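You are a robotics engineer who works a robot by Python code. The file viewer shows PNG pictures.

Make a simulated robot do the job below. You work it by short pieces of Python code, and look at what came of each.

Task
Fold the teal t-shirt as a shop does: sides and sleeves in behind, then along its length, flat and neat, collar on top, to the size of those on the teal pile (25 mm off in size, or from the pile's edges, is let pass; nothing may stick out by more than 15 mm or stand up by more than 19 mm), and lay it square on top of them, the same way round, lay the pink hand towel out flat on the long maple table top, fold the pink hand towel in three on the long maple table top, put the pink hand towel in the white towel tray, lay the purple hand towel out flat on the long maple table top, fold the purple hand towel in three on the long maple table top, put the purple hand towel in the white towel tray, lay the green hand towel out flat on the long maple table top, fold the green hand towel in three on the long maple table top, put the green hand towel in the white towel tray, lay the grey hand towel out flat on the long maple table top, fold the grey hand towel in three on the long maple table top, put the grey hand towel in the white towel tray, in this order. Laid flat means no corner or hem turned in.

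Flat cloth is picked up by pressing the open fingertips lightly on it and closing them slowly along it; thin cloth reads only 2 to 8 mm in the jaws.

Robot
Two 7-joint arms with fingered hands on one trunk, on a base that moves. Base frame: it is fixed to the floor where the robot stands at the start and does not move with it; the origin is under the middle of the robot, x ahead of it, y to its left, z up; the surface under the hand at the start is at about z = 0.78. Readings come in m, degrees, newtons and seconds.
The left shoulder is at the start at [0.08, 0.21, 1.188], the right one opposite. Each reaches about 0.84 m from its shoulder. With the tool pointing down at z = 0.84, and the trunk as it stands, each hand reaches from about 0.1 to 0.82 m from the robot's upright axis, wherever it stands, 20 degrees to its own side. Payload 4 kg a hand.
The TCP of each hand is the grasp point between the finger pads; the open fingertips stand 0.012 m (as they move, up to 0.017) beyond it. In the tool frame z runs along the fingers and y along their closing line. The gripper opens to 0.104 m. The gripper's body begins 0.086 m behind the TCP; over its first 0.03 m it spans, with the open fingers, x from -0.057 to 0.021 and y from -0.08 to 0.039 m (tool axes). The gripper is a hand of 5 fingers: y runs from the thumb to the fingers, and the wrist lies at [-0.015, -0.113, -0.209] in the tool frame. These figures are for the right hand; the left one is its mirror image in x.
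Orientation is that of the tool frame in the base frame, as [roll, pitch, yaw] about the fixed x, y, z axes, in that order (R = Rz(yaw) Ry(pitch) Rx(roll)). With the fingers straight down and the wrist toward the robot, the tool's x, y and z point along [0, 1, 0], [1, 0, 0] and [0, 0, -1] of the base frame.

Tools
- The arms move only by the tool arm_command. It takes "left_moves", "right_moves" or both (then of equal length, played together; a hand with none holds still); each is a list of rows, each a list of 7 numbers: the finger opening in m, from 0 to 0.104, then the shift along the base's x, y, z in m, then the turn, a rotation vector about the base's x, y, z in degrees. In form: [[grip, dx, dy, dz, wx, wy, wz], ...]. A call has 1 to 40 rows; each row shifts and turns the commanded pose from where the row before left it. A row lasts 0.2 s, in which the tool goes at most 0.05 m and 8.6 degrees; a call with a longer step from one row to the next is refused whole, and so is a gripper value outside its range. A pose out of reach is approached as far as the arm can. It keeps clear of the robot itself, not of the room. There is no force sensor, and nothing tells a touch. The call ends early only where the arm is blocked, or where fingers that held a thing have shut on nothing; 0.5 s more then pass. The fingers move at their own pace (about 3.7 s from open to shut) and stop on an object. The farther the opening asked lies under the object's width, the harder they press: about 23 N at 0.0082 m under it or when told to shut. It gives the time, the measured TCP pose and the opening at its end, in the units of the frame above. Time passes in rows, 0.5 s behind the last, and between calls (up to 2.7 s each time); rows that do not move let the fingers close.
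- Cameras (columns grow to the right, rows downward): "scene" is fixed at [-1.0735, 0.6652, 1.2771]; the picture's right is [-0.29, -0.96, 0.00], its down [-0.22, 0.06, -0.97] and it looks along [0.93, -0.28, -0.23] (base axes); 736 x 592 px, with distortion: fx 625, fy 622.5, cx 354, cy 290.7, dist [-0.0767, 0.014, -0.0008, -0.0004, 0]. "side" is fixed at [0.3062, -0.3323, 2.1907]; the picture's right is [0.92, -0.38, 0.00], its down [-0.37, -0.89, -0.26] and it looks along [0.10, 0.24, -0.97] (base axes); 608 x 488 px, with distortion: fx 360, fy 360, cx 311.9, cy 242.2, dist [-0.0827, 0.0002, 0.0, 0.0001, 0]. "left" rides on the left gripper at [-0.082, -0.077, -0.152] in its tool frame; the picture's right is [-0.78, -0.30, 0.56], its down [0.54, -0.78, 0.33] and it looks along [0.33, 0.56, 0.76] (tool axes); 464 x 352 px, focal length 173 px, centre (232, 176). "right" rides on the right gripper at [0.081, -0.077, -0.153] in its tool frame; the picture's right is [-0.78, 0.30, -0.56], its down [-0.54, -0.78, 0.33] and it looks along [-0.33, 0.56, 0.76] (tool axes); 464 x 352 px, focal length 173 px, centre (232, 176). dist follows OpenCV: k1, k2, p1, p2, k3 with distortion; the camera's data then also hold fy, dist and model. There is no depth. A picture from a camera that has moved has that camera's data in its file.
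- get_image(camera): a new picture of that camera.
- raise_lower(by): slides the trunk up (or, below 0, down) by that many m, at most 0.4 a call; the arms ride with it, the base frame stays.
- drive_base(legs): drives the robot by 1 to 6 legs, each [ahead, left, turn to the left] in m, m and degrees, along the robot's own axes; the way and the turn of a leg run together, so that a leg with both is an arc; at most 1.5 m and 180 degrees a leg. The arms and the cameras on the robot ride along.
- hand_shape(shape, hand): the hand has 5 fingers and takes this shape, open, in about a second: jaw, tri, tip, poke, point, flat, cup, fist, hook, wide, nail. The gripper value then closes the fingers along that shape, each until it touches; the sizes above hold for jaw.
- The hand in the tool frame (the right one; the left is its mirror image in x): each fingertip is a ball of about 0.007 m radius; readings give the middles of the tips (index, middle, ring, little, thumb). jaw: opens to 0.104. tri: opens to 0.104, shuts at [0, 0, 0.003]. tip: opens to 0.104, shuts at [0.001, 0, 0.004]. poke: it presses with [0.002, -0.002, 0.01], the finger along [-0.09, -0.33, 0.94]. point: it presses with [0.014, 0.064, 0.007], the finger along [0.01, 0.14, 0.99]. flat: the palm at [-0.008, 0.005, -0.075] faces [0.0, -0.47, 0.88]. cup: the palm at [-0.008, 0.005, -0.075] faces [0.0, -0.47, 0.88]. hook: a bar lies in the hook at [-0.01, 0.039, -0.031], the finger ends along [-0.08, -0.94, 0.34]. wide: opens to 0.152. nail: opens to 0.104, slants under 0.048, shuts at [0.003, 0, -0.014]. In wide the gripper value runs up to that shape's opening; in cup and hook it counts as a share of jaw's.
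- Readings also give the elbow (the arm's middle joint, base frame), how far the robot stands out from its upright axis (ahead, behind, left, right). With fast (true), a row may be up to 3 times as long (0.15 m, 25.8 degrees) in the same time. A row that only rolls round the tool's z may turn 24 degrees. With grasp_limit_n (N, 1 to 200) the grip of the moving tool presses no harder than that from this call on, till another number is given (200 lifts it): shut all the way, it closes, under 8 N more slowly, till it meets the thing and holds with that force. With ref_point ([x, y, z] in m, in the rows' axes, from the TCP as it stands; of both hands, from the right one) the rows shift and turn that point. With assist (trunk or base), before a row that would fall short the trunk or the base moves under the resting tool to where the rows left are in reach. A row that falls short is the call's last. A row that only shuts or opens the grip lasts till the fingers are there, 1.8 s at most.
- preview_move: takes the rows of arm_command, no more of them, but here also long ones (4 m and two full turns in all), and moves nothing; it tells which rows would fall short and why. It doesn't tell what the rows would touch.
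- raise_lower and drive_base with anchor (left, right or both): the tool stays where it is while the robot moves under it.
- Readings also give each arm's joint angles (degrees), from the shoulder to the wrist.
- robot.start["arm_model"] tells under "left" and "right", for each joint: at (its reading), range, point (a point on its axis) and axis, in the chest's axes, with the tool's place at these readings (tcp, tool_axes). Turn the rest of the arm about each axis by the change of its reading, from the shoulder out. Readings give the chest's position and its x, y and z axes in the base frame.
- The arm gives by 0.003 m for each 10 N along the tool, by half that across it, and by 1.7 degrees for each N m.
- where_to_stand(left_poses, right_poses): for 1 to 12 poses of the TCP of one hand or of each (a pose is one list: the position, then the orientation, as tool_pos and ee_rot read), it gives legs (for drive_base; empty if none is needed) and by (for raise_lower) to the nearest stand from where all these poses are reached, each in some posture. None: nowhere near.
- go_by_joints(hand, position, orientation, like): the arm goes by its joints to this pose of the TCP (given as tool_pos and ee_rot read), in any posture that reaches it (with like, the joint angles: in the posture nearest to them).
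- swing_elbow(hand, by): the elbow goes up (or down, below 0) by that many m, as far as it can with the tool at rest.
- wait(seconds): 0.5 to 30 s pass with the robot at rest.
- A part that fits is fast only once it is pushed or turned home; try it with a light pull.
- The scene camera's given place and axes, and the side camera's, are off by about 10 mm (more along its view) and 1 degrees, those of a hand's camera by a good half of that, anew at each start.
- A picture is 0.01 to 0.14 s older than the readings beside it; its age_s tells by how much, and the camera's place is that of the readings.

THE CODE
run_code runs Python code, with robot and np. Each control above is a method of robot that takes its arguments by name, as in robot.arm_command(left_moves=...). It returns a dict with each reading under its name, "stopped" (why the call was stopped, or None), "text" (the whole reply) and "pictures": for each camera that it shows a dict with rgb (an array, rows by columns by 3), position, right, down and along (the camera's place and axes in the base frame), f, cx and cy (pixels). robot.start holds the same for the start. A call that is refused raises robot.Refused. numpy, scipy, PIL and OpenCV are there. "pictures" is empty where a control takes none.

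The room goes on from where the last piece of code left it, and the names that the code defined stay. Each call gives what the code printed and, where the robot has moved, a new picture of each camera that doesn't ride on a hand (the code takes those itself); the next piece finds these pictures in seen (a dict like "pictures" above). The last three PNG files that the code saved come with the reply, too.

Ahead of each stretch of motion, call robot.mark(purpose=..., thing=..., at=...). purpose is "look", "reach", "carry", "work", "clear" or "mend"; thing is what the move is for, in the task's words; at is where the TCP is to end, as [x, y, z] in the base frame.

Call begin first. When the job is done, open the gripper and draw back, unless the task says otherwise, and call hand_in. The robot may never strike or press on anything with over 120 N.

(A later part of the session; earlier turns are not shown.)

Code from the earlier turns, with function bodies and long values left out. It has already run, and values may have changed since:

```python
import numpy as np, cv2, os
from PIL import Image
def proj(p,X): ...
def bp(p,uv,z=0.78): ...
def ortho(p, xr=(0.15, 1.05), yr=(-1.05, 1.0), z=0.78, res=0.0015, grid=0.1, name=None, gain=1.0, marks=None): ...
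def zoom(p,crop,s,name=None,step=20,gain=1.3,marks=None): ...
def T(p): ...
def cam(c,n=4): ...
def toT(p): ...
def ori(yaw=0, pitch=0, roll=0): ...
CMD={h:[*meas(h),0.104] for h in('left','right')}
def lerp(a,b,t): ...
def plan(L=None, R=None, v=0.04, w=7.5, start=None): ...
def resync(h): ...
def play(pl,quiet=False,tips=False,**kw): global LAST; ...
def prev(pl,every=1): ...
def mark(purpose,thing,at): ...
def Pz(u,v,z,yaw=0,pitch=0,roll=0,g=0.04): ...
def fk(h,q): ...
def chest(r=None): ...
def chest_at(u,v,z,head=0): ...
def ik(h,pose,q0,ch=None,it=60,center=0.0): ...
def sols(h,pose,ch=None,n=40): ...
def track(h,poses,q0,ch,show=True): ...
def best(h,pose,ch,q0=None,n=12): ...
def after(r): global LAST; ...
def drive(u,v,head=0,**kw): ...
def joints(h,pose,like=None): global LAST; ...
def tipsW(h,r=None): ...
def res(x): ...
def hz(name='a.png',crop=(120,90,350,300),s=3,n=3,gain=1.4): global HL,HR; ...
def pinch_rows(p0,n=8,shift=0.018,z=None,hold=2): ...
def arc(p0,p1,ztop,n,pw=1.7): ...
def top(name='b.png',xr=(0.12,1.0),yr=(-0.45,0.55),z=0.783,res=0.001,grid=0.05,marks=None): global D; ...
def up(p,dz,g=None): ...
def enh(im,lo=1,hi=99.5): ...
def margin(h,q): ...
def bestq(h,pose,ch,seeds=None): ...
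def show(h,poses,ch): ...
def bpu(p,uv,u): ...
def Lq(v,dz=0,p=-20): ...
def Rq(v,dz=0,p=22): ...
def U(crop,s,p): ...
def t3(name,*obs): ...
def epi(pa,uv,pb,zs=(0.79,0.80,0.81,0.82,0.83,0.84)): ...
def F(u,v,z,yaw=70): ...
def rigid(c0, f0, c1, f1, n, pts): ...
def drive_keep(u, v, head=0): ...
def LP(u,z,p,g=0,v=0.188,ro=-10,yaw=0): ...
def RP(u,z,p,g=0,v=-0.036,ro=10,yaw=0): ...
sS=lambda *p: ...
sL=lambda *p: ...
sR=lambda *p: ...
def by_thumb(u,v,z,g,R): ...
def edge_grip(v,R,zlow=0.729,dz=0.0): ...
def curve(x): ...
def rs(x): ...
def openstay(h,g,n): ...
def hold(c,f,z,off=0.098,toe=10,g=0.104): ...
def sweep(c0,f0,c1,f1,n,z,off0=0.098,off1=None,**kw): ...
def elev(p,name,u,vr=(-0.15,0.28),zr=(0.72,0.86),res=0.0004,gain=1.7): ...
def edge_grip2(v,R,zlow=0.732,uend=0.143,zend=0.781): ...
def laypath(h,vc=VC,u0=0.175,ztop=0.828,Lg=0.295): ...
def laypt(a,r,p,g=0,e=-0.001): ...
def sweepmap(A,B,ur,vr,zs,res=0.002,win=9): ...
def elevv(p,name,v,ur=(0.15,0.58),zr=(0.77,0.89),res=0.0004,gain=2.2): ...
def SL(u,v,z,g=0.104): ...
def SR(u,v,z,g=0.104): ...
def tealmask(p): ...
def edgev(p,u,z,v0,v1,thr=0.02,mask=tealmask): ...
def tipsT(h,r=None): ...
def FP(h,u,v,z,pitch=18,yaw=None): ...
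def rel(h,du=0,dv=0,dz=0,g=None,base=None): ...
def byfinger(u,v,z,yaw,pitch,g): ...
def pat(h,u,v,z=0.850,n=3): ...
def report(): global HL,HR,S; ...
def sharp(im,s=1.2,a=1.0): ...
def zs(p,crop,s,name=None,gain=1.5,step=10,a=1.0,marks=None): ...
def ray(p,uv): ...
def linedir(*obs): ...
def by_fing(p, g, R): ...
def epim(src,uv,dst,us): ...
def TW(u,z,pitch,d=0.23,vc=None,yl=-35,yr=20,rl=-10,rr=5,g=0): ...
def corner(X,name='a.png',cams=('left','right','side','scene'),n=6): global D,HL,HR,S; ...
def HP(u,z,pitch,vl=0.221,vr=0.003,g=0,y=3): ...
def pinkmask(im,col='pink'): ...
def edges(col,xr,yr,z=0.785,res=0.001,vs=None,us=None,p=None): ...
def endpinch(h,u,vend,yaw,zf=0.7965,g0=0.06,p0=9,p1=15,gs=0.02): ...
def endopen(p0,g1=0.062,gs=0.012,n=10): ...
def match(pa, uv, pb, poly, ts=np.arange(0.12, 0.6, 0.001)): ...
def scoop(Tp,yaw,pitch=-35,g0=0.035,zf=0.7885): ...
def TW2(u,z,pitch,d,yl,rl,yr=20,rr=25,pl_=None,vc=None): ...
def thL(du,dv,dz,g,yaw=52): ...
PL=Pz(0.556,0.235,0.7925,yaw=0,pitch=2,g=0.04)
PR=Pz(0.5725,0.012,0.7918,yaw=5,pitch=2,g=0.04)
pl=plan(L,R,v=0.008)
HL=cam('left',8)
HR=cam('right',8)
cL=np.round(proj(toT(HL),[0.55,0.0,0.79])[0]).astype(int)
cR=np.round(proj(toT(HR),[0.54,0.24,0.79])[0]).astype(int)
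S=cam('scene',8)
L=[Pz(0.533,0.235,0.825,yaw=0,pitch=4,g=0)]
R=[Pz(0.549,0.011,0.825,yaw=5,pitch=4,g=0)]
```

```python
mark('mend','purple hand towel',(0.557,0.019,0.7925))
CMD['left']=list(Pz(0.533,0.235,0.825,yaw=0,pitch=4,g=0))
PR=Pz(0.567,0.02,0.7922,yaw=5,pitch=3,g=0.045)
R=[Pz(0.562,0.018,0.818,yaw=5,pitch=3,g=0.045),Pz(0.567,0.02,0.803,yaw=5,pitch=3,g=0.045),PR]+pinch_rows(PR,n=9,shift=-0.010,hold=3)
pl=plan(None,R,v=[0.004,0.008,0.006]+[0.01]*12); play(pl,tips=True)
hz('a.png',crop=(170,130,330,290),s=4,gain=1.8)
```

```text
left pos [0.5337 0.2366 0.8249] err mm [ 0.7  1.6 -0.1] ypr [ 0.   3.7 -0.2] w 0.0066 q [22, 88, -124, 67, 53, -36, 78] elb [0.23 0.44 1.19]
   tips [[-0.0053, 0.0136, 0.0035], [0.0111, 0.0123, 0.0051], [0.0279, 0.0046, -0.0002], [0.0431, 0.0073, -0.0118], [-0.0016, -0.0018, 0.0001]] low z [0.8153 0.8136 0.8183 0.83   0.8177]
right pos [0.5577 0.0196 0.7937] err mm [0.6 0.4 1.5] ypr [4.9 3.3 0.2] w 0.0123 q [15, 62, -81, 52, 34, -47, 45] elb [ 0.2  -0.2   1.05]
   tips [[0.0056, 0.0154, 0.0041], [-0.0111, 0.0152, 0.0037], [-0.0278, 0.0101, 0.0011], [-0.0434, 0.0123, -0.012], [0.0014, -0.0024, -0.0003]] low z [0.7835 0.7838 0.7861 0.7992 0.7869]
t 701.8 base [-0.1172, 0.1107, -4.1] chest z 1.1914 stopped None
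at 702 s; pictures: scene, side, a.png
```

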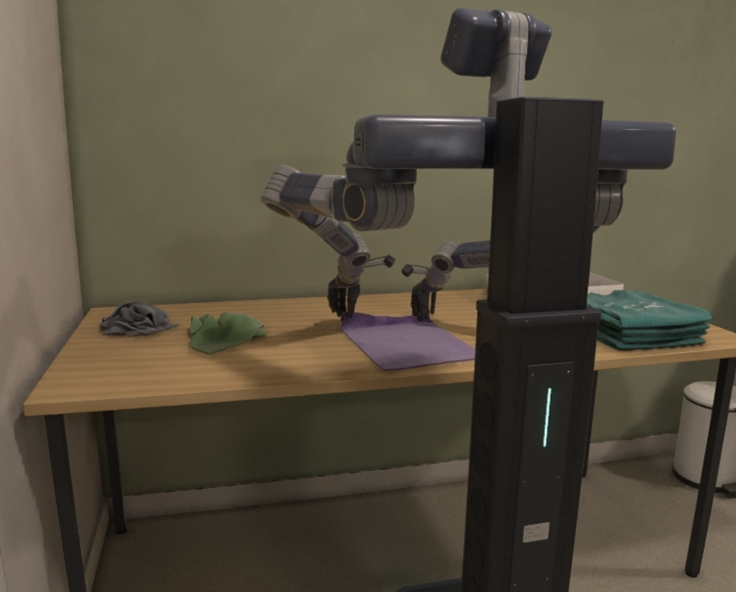

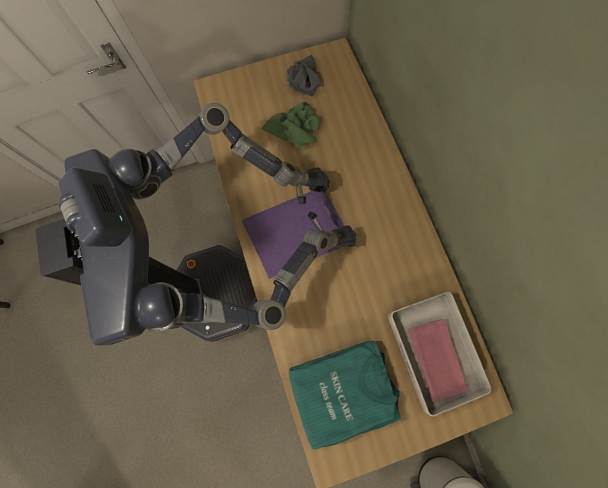

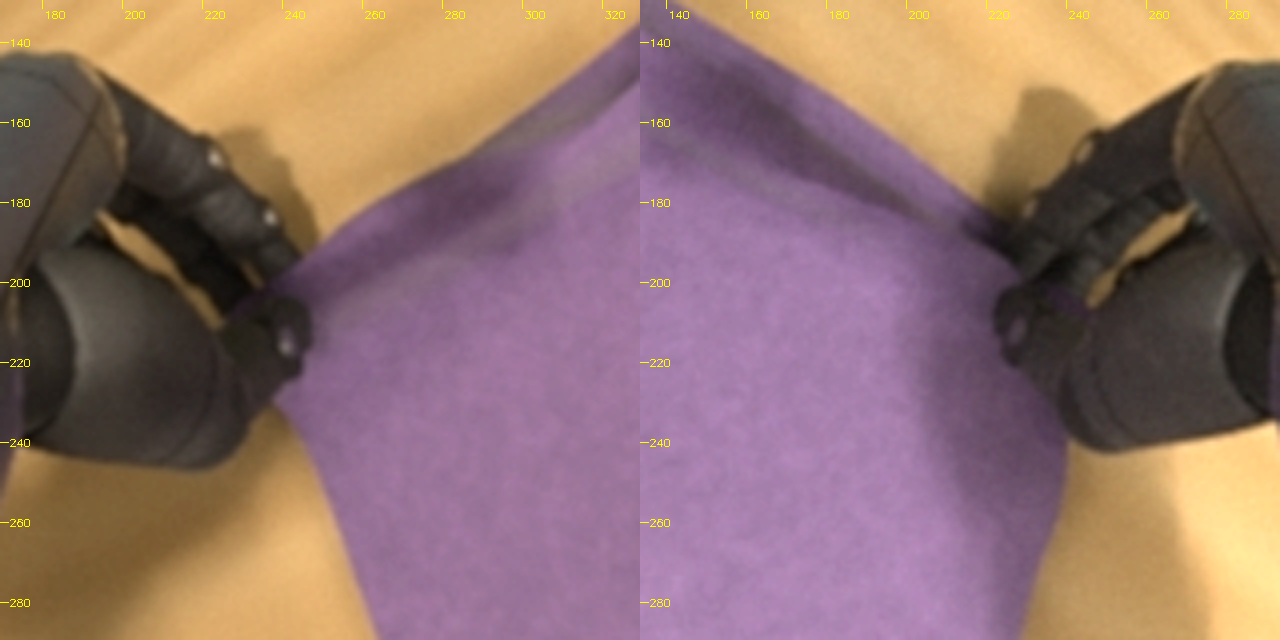

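```python
top('b.png',xr=(0.12,0.7),yr=(-0.1,0.35),res=0.0006)
edges('purple',(0.10,0.70),(-0.10,0.35),vs=[0.22,0.2,0.12,0.08,0.04,0.0,-0.02],us=[0.25,0.3,0.4,0.5])
```

```text
v 0.22 u 0.198 0.556
v 0.2 u 0.199 0.559
v 0.12 u 0.212 0.576
v 0.08 u 0.216 0.582
v 0.04 u 0.222 0.379
v 0.0 u 0.227 0.322
v -0.02 u 0.23 0.294
u 0.25 v -0.038 0.23
u 0.3 v -0.016 0.236
u 0.4 v 0.051 0.245
u 0.5 v -0.013 0.252
at 702 s; pictures: b.png
```

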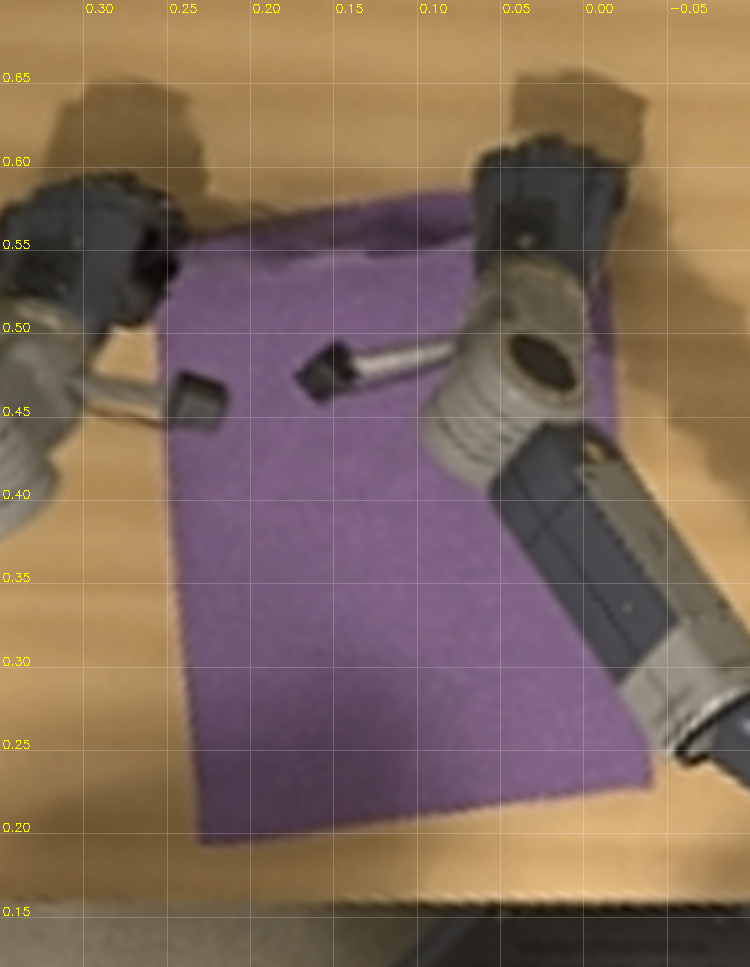

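```python
def TF(O,ang):
    a=np.array([np.cos(np.radians(ang)),np.sin(np.radians(ang))]); b=np.array([-a[1],a[0]]); O=np.array(O,float)
    def P(s,t,z,yaw=0,pitch=0,g=0,roll=0):
        q=O+a*s+b*t; return Pz(q[0],q[1],z,yaw=ang+yaw,pitch=pitch,roll=roll,g=g)
    def st(X):
        X=np.asarray(X,float); d=X[...,:2]-O; return np.stack([d@a,d@b],-1)
    return P,st
PF,stF=TF((0.2105,0.0945),6.7)
mark('work','purple hand towel',PF(0.196,0.109,0.808)[0])
L=[];R=[]
for sl,sr,zl,zr,pt,tl in[(0.332,0.329,0.832,0.822,6,0.106),(0.312,0.312,0.848,0.846,12,0.108),(0.275,0.278,0.857,0.856,20,0.109),(0.238,0.243,0.849,0.848,28,0.109),(0.211,0.218,0.829,0.829,33,0.109),(0.196,0.204,0.808,0.808,35,0.109)]:
    L.append(PF(sl,tl,zl,-3,pt)); R.append(PF(sr,-0.113,zr,3,pt))
pl=plan(L,R,v=0.012); r=prev(pl)
if 'every row' in r['text']:
    play(pl,tips=True)
    hz('a.png',crop=(150,100,350,300),s=3.3,gain=1.6)
    top('b.png',xr=(0.12,0.7),yr=(-0.1,0.35),res=0.0006)
```

```text
20 rows, every 1 : every row is in reach
left fingertips at the last pose, as now bent (base frame): [[0.42, 0.196, 0.813], [0.419, 0.213, 0.811], [0.411, 0.23, 0.811], [0.406, 0.245, 0.822], [0.405, 0.2, 0.807]]
right fingertips at the last pose, as now bent (base frame): [[0.44, -0.014, 0.813], [0.441, -0.031, 0.814], [0.438, -0.048, 0.813], [0.433, -0.064, 0.825], [0.423, -0.02, 0.808]]
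left pos [0.3929 0.2273 0.8075] err mm [ 0.5  1.6 -0.5] ypr [ 3.9 34.6 -0.2] w 0.0056 q [36, 65, -135, 98, -23, -80, 124] elb [0.18 0.48 1.08]
   tips [[-0.0067, 0.014, 0.0046], [0.0111, 0.0123, 0.0051], [0.0279, 0.0046, -0.0002], [0.043, 0.0058, -0.012], [-0.0016, -0.0007, -0.0012]] low z [0.8047 0.8032 0.8032 0.8135 0.8011]
right pos [0.426  0.0061 0.8079] err mm [-0.3  0.  -0.1] ypr [ 9.8 35.1  0.2] w 0.0053 q [67, 26, -108, 93, -40, -32, 71] elb [-0.01 -0.24  0.93]
   tips [[0.0062, 0.0145, 0.0045], [-0.0117, 0.0129, 0.004], [-0.0281, 0.0047, 0.0007], [-0.0419, 0.0066, -0.0114], [0.0029, -0.0016, 0.0004]] low z [0.8056 0.805  0.8029 0.8139 0.7997]
t 706.4 base [-0.1172, 0.1107, -4.1] chest z 1.192 stopped None
at 706 s; pictures: scene, side, a.png, b.png
```

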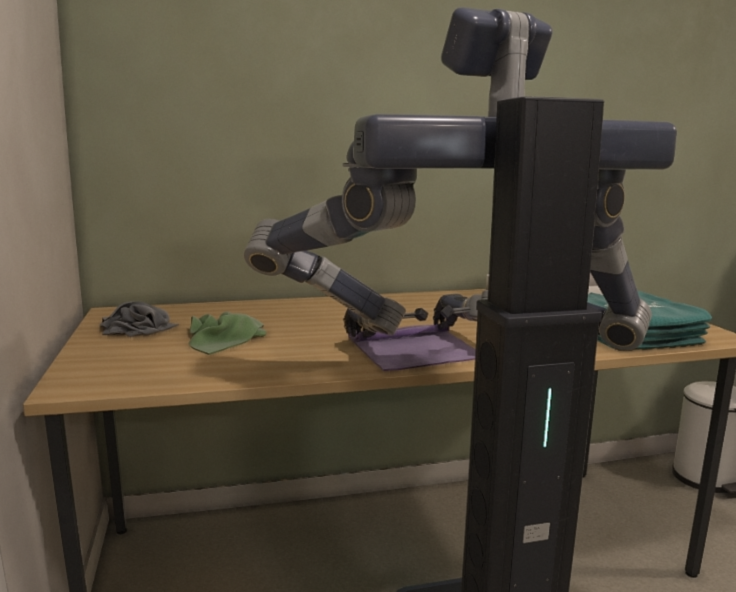

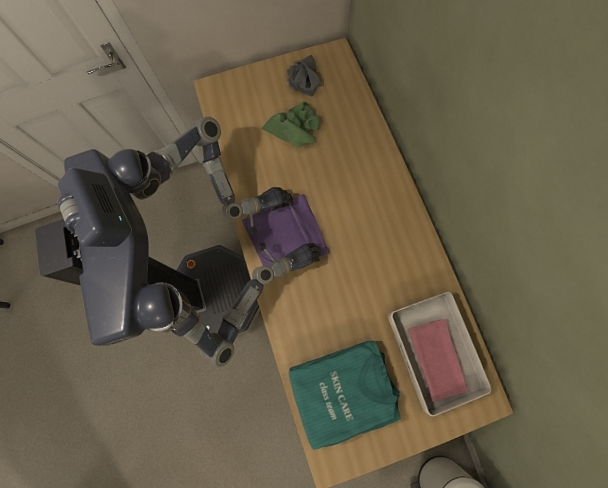

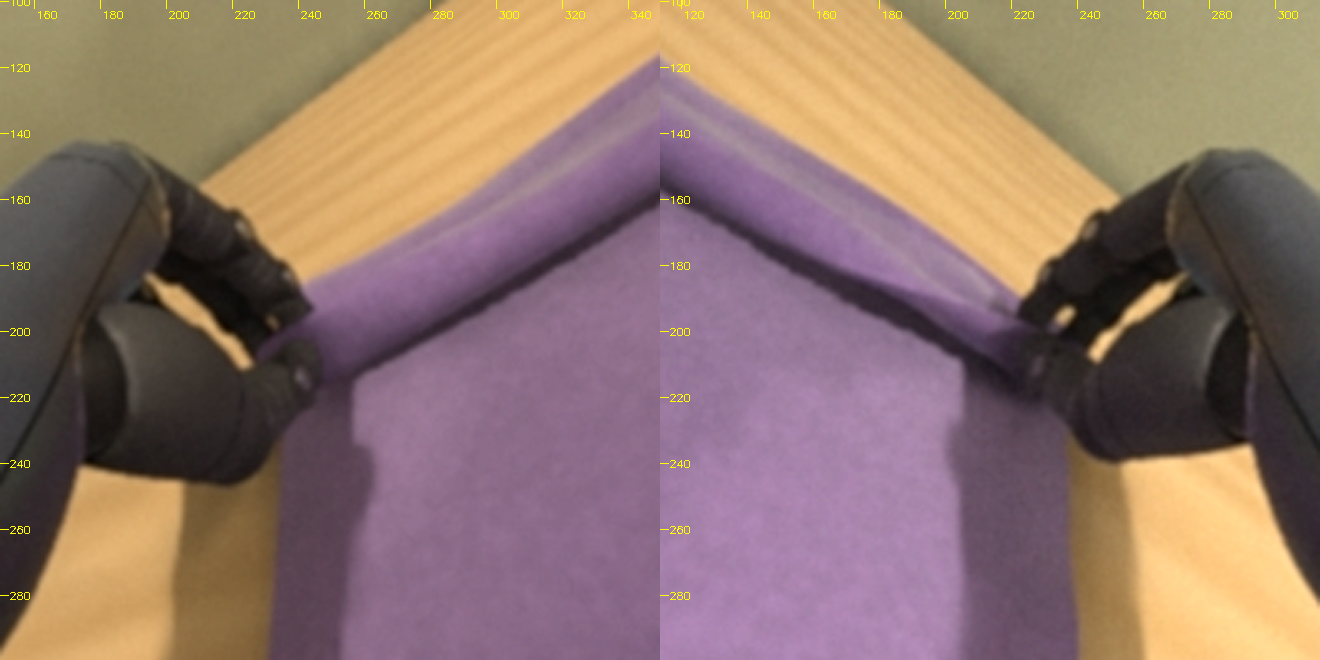

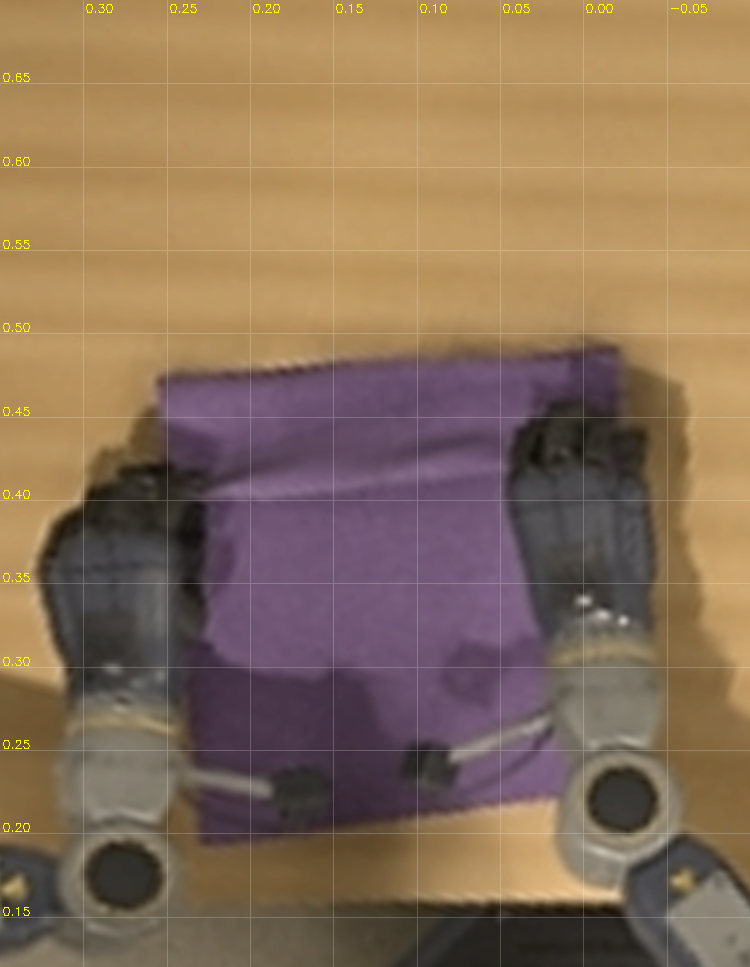

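```python
L=[PF(0.192,0.109,0.807,-3,35)];R=[PF(0.222,-0.114,0.808,3,35)]
play(plan(L,R,v=0.007),quiet=True)
L=openstay('left',0.03,5);R=openstay('right',0.03,5)
L+=[rel('left',-0.016,-0.002,0.004,0.036,base=L[-1]),PF(0.145,0.109,0.84,-3,22,0.036)]
R+=[rel('right',-0.016,-0.002,0.004,0.036,base=R[-1]),PF(0.165,-0.113,0.84,3,22,0.036)]
pl=plan(L,R,v=[0.01]*5+[0.008,0.015]); r=prev(pl)
if 'every row' in r['text']:
    play(pl,tips=True)
    hz('a.png',crop=(150,100,350,300),s=3.3,gain=1.6)
    top('b.png',xr=(0.12,0.7),yr=(-0.1,0.35),res=0.0006)
```

```text
12 rows, every 1 : every row is in reach
left fingertips at the last pose, as now bent (base frame): [[0.37, 0.195, 0.841], [0.369, 0.21, 0.84], [0.36, 0.227, 0.842], [0.357, 0.242, 0.853], [0.354, 0.197, 0.841]]
right fingertips at the last pose, as now bent (base frame): [[0.402, -0.015, 0.841], [0.401, -0.034, 0.841], [0.395, -0.051, 0.841], [0.393, -0.065, 0.854], [0.386, -0.021, 0.84]]
left pos [0.3419 0.2213 0.8395] err mm [ 0.1  1.7 -0.5] ypr [ 3.9 21.9 -0.3] w 0.0364 q [39, 71, -130, 114, -7, -81, 114] elb [0.17 0.5  1.11]
   tips [[-0.0054, 0.0242, 0.0045], [0.0108, 0.0251, 0.0038], [0.028, 0.025, 0.0003], [0.0433, 0.0269, -0.0118], [-0.0003, -0.0273, 0.003]] low z [0.8374 0.8383 0.8414 0.8533 0.8195]
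right pos [0.3867 0.001  0.8406] err mm [-0.8 -0.5  0.6] ypr [ 9.3 22.1  0.2] w 0.0374 q [61, 38, -107, 107, -10, -53, 57] elb [ 0.03 -0.29  0.96]
   tips [[0.0066, 0.0245, 0.0035], [-0.0106, 0.0248, 0.004], [-0.0284, 0.0263, 0.0012], [-0.0422, 0.0284, -0.0115], [0.0004, -0.0257, 0.0034]] low z [0.8396 0.8392 0.8423 0.8548 0.8208]
t 710.5 base [-0.1173, 0.1107, -4.1] chest z 1.191 stopped None
at 711 s; pictures: scene, side, a.png, b.png
```

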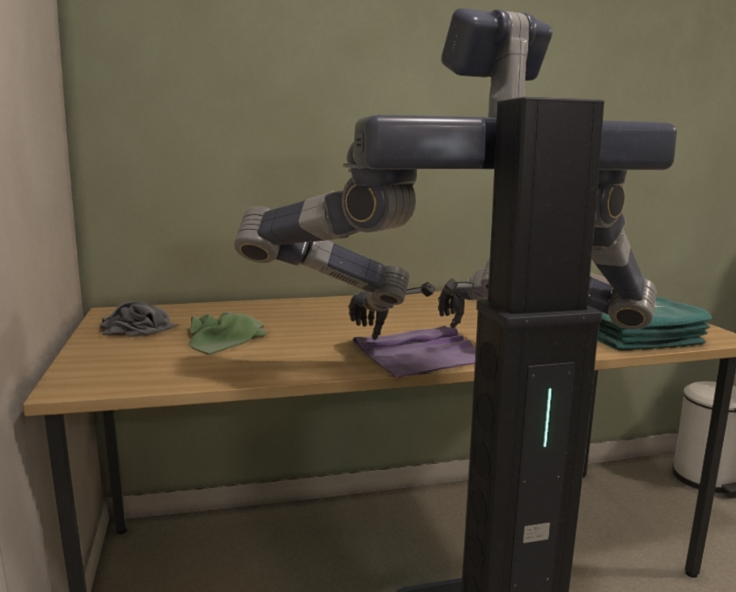

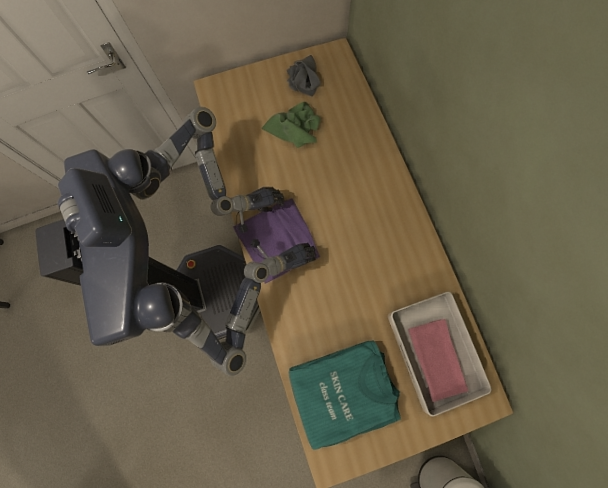

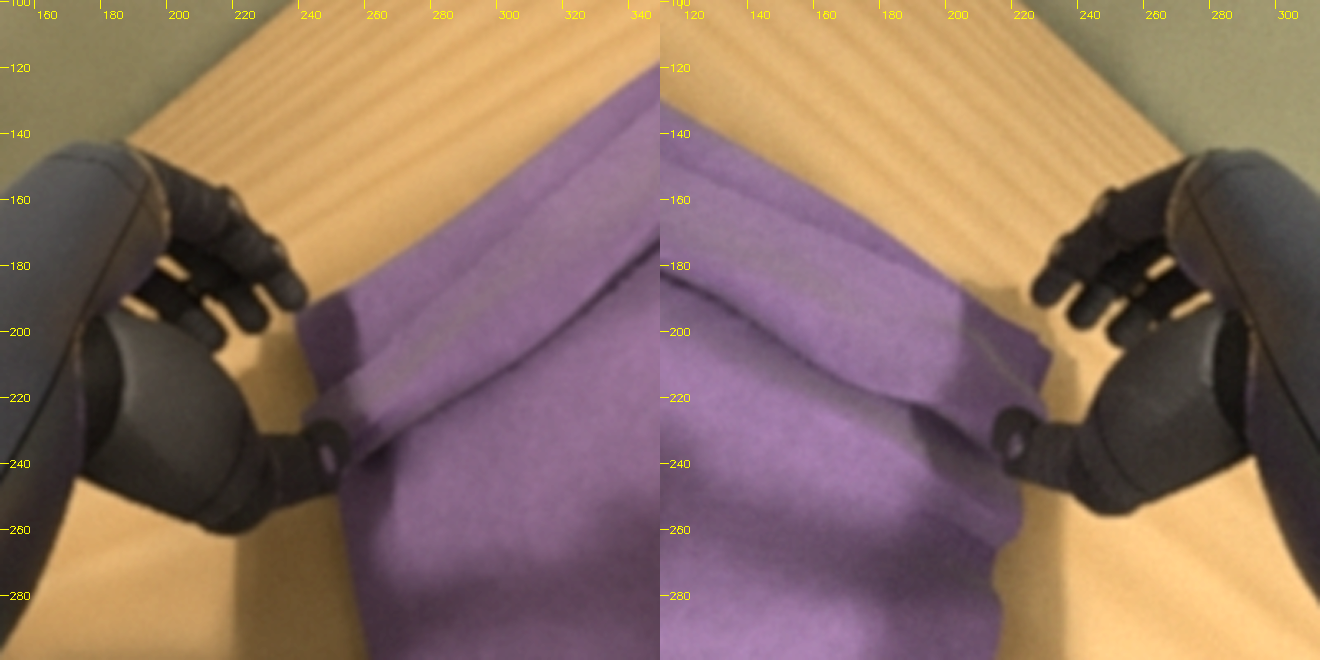

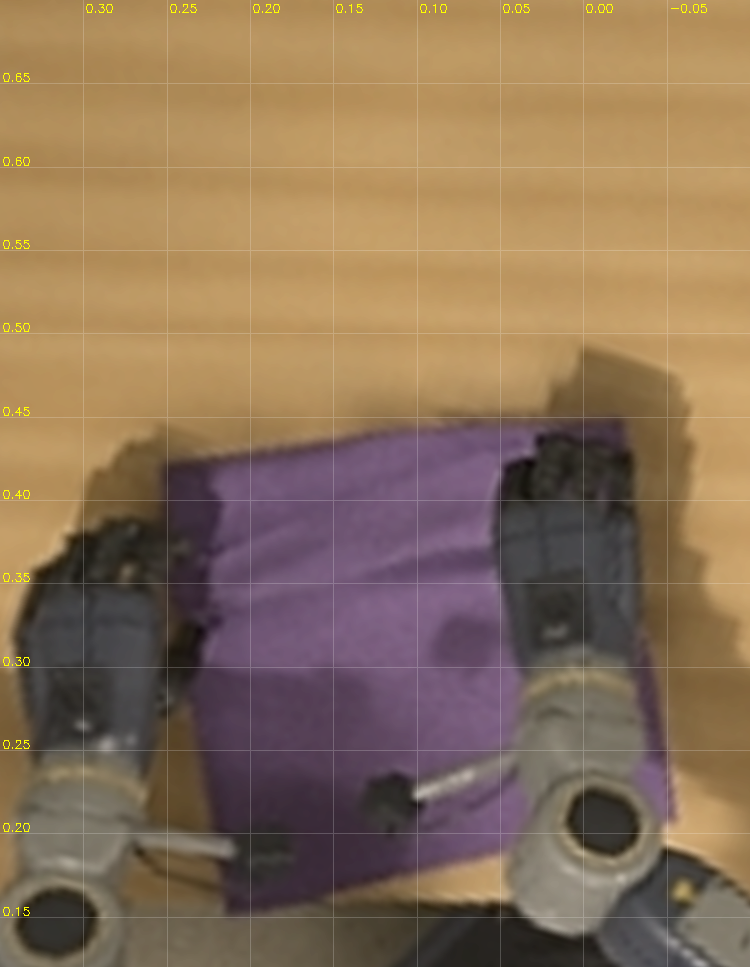

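```python
HL=cam('left',6);HR=cam('right',6);S=cam('scene',6)
Image.fromarray(np.hstack([zoom(HL,(200,40,464,352),2.6,gain=1.5),zoom(HR,(0,40,264,352),2.6,gain=1.5)])).save('a.png')
Image.fromarray(zs(S,(340,305,490,390),8,gain=1.6)).save('c.png')
a=ortho(toT(HL),(0.13,0.5),(-0.1,0.3),z=0.79,res=0.0006,grid=0.05,gain=1.5); b=ortho(toT(HR),(0.13,0.5),(-0.1,0.3),z=0.79,res=0.0006,grid=0.05,gain=1.5)
Image.fromarray(np.hstack([np.asarray(a),np.asarray(b)])).save('b.png')
```

```text
at 711 s; pictures: a.png, c.png, b.png
```

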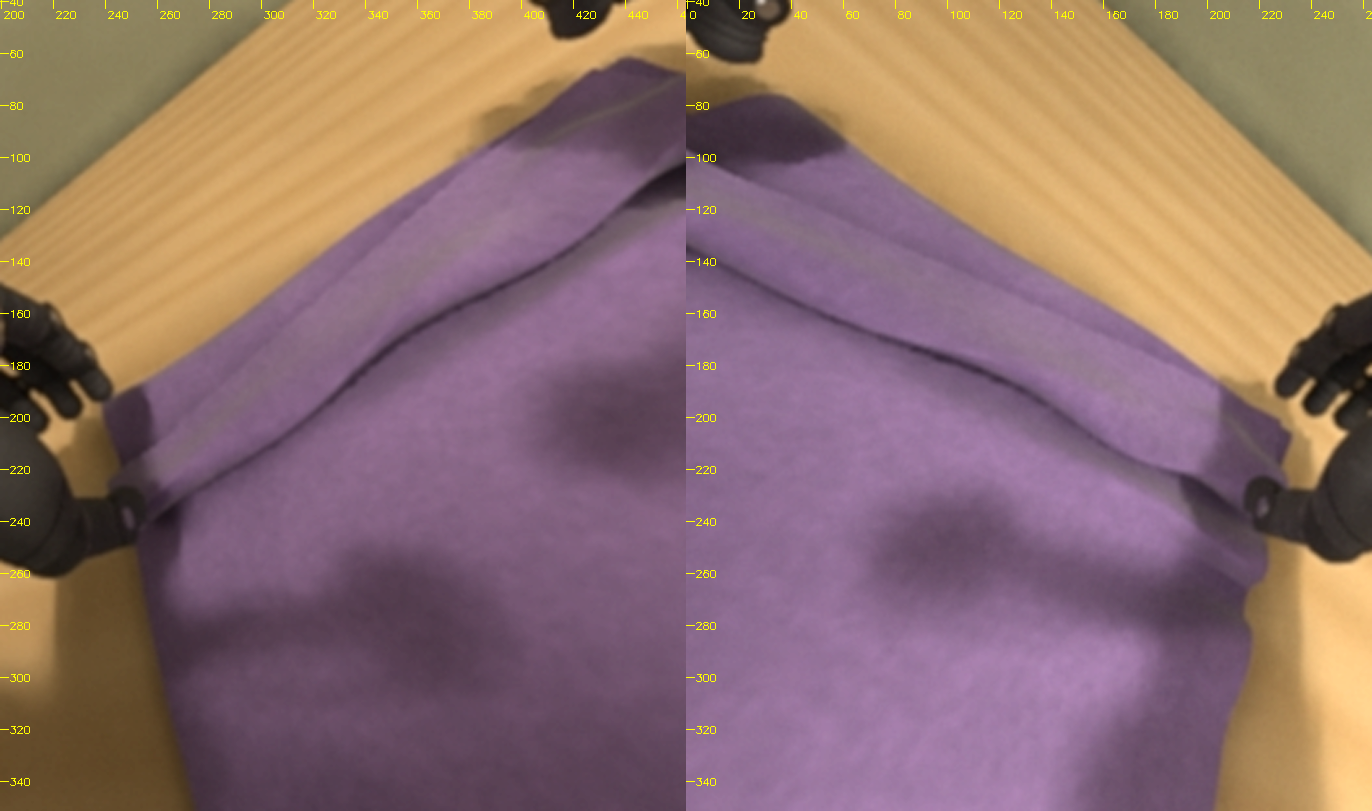

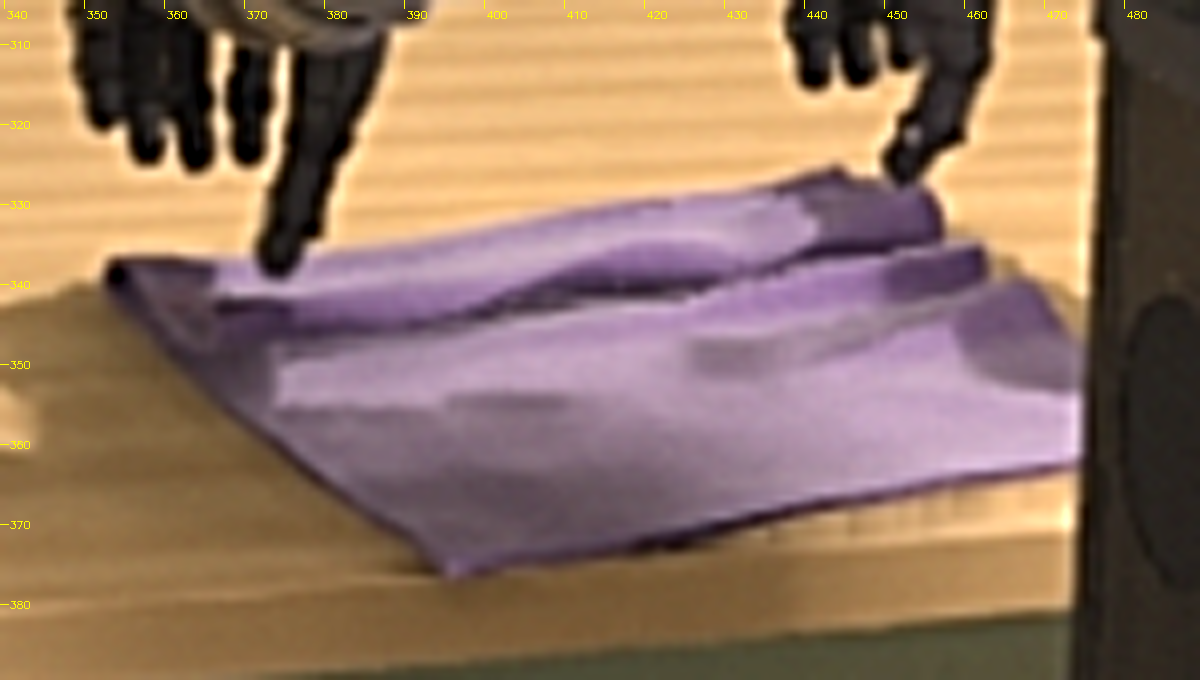

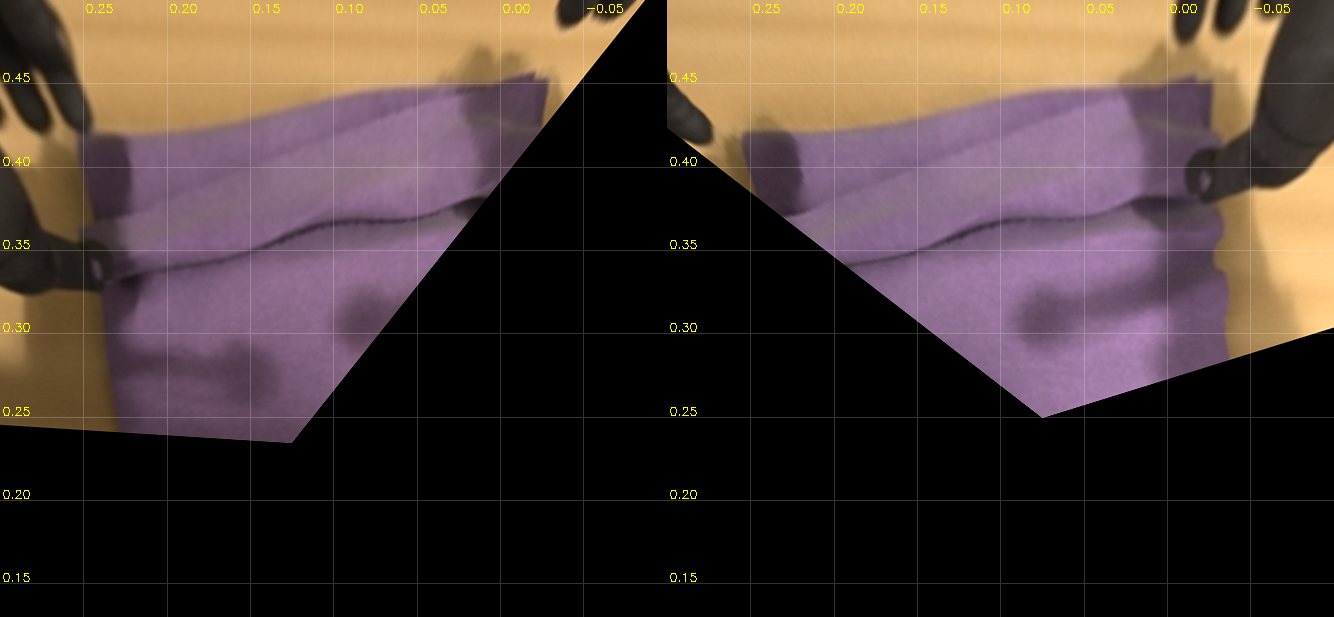

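```python
D=cam('side',8)
Image.fromarray(np.vstack([np.hstack([zs(HL,(225,180,285,250),10,gain=2.2),zs(HR,(190,180,250,250),10,gain=2.2)])])).save('a.png')
Image.fromarray(np.hstack([zs(HR,(0,60,70,130),9,gain=2.2),zs(HL,(394,45,464,115),9,gain=2.2)])).save('b.png')
Image.fromarray(np.hstack([zs(S,(348,322,388,362),15,gain=1.8),zs(S,(432,318,472,358),15,gain=1.8)])).save('c.png')
```

```text
at 711 s; pictures: a.png, b.png, c.png
```

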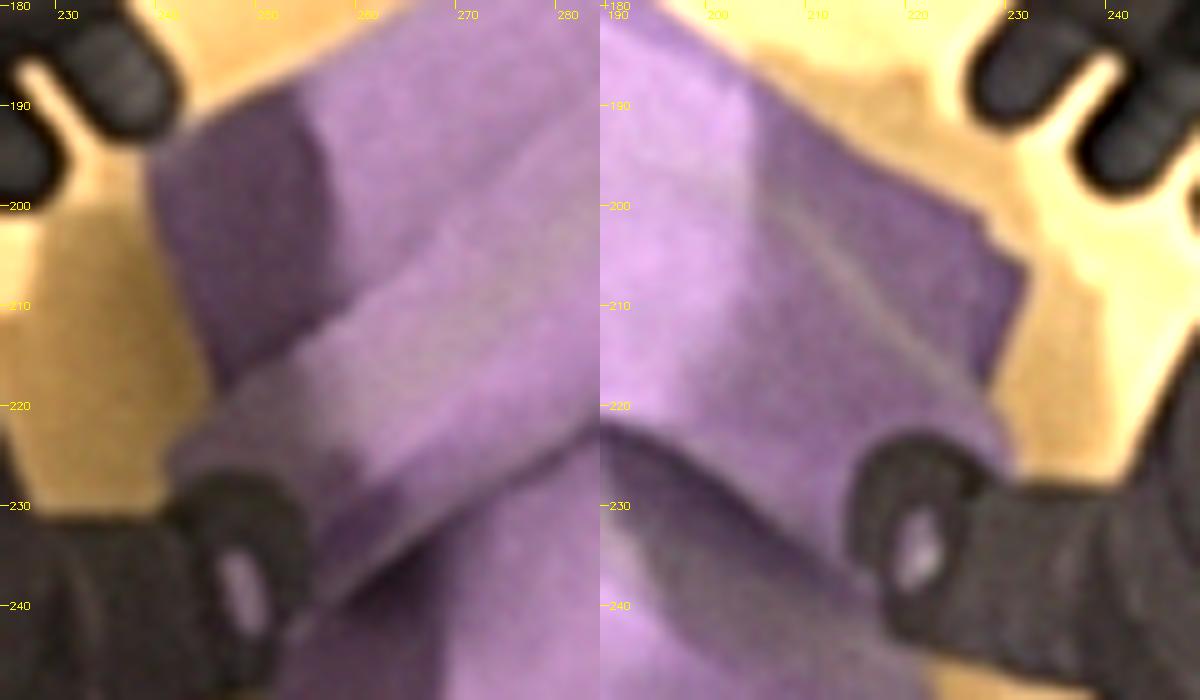

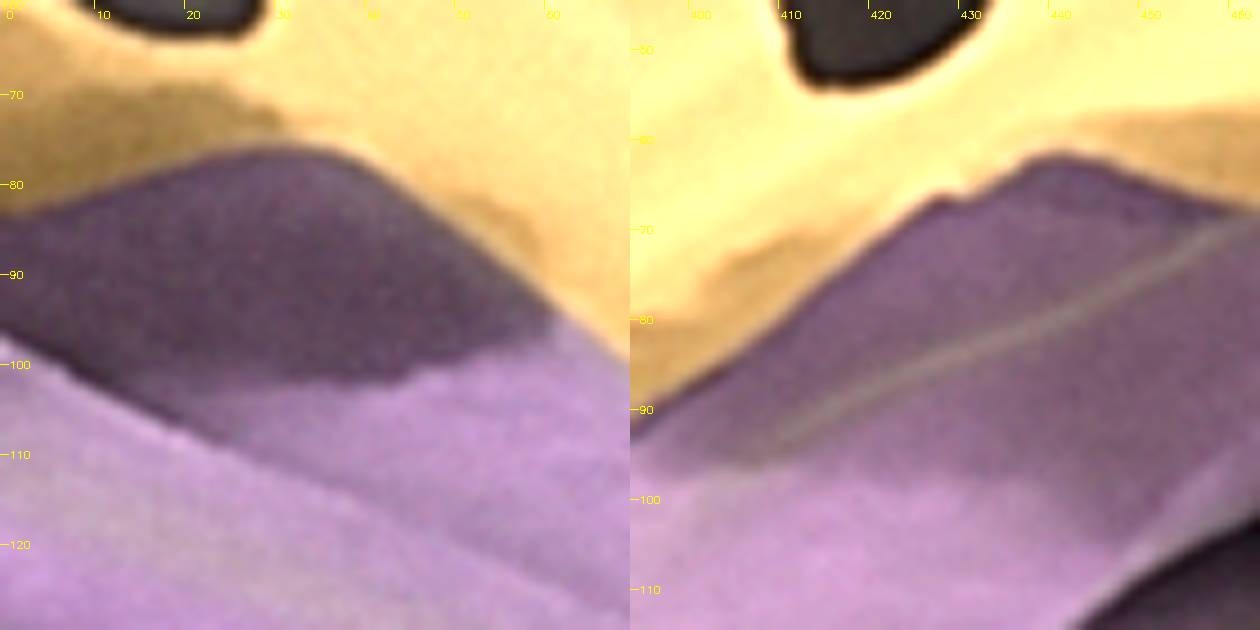

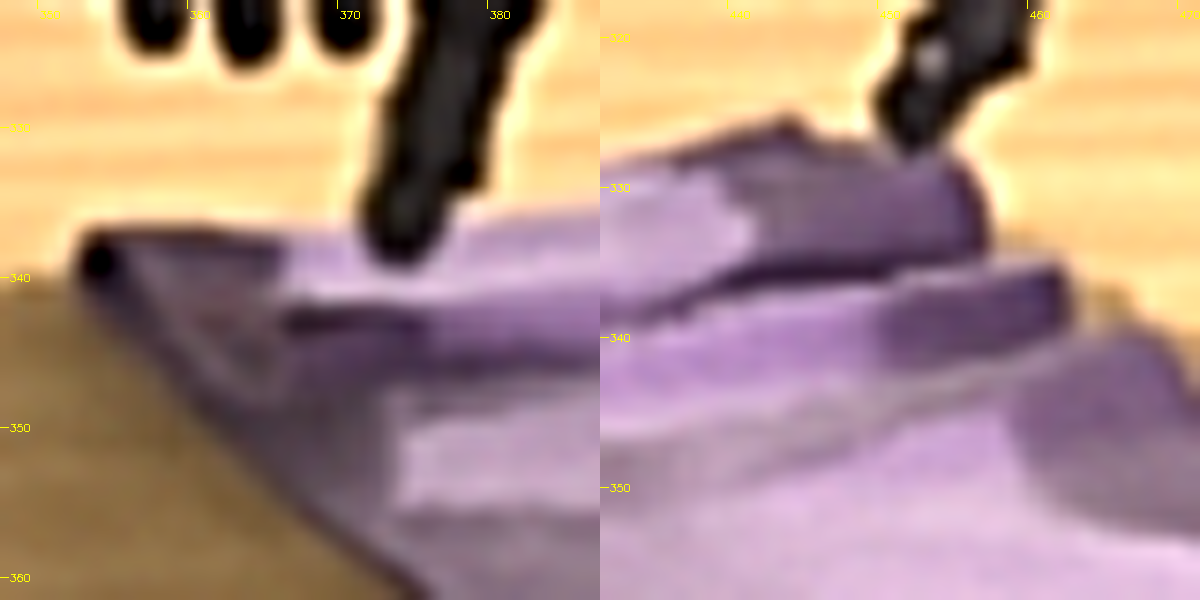

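```python
t3('R corner',(HL,(427.5,66.5)),(HR,(227.5,201)))
t3('R corner S',(S,(444.3,325.5)),(HR,(227.5,201)))
t3('R fold',(HL,(441,61.5)),(HR,(232,206)))
t3('L fold',(HL,(239,195.5)),(HR,(32,75.8)))
t3('L fold S',(HL,(239,195.5)),(S,(354,337.2)))
t3('L corner S',(HL,(241,225)),(S,(366,342)))
for uv in[(250,216),(260,209.5),(270,202),(280,192),(320,160)]:
    print(uv,match(HL,uv,HR,[(0,96.5),(10,102),(20,107.5),(40,115),(60,124),(100,141),(160,169)],ts=np.arange(0.12,0.4,0.0005)))
# crest's lower edge
for uv in[(260,237),(280,223.5)]: print(uv,np.round(T(bp(HL,uv,0.785)),3))
for z in(0.79,0.80,0.81): print(z,np.round(T(bp(HL,(241,225),z)),3),np.round(T(bp(HR,(227.5,201),z)),3))
```

```text
R corner [ 0.443 -0.011  0.799] [[0.1, 0.1], [0.0, -0.1]]
R corner S [ 0.446 -0.011  0.797] [[0.3, 0.0], [-0.3, -0.5]]
R fold [ 0.443 -0.022  0.797] [[-0.3, -0.2], [-0.1, 0.2]]
L fold [0.41  0.249 0.796] [[0.2, 0.2], [0.2, -0.4]]
L fold S [0.415 0.251 0.792] [[0.5, 0.3], [-0.2, -0.3]]
L corner S [0.347 0.238 0.802] [[3.8, 1.9], [-1.3, -1.6]]
(250, 216) (array([0.46512787, 0.30124154, 0.68304097]), np.float64(0.08))
(260, 209.5) (array([0.37089417, 0.219923  , 0.7917406 ]), np.float64(0.0))
(270, 202) (array([0.35524297, 0.19557904, 0.81286331]), np.float64(0.02))
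(280, 192) (array([0.36474279, 0.18216237, 0.81009403]), np.float64(0.01))
(320, 160) (array([0.32533153, 0.13270517, 0.86072989]), np.float64(0.04))
(260, 237) [[0.338 0.229 0.785]]
(280, 223.5) [[0.344 0.201 0.785]]
0.79 [[0.362 0.253 0.79 ]] [[ 0.454 -0.015  0.79 ]]
0.8 [[0.354 0.246 0.8  ]] [[ 0.442 -0.011  0.8  ]]
0.81 [[0.346 0.239 0.81 ]] [[ 0.429 -0.006  0.81 ]]
at 711 s; pictures: none, as the robot has not moved
```

```python
def fingstay(h,g,n): return openstay(h,g,n)
def thumbstay(h,g,n,base=None):
    p,R,g0=base or CMD[h]; return [(np.array(p)+R[:,1]*(g-g0)*(i+1)/n/2,R,g0+(g-g0)*(i+1)/n) for i in range(n)]
mark('mend','purple hand towel',(0.30,0.205,0.815))
Rl=ori(8,-14,0); Rr=ori(12,-16,0)
L=[by_fing((0.388,0.218,0.825),0.055,Rl),by_fing((0.387,0.218,0.802),0.055,Rl),by_fing((0.370,0.216,0.7975),0.055,Rl),by_fing((0.352,0.213,0.799),0.055,Rl),by_fing((0.335,0.21,0.809),0.055,Rl)]
R=[by_fing((0.445,0.02,0.85),0.055,Rr),by_fing((0.452,0.024,0.835),0.055,Rr),None,None,None]
pl=plan(L,R,v=[0.02,0.008,0.006,0.006,0.006]); r=prev(pl)
if 'every row' in r['text']:
    play(pl,tips=True)
    hz('a.png',crop=(180,90,400,310),s=3,gain=1.6)
    S=cam('scene',6); Image.fromarray(zs(S,(340,305,490,390),8,gain=1.6)).save('c.png')
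```

```text
20 rows, every 1 : every row is in reach
left fingertips at the last pose, as now bent (base frame): [[0.34, 0.183, 0.811], [0.339, 0.2, 0.811], [0.338, 0.217, 0.815], [0.342, 0.232, 0.826], [0.289, 0.185, 0.825]]
right fingertips at the last pose, as now bent (base frame): [[0.443, 0.0, 0.838], [0.445, -0.017, 0.838], [0.45, -0.034, 0.841], [0.457, -0.047, 0.852], [0.395, -0.013, 0.853]]
left pos [0.3035 0.2068 0.8212] err mm [ 0.7  1.3 -0. ] ypr [  8.2 -14.2  -0. ] w 0.0539 q [36, 79, -113, 106, 48, -71, 92] elb [0.19 0.5  1.14]
   tips [[-0.0056, 0.0336, 0.0038], [0.0106, 0.0346, 0.0041], [0.0275, 0.0347, -0.0008], [0.0427, 0.0376, -0.0123], [0.0019, -0.0348, 0.0031]] low z [0.8023 0.8017 0.8065 0.8169 0.8197]
right pos [0.4202 0.0174 0.8482] err mm [-0.4  0.  -0.2] ypr [ 11.9 -15.9   0.2] w 0.0539 q [26, 62, -77, 78, 47, -78, 37] elb [ 0.18 -0.24  1.04]
   tips [[0.0062, 0.0336, 0.0041], [-0.0112, 0.0353, 0.0036], [-0.0273, 0.0343, 0.001], [-0.0433, 0.0376, -0.012], [-0.0012, -0.0356, 0.003]] low z [0.8281 0.828  0.8307 0.8423 0.8481]
t 715.0 base [-0.1172, 0.1107, -4.1] chest z 1.1912 stopped None
at 715 s; pictures: scene, side, a.png, c.png
```

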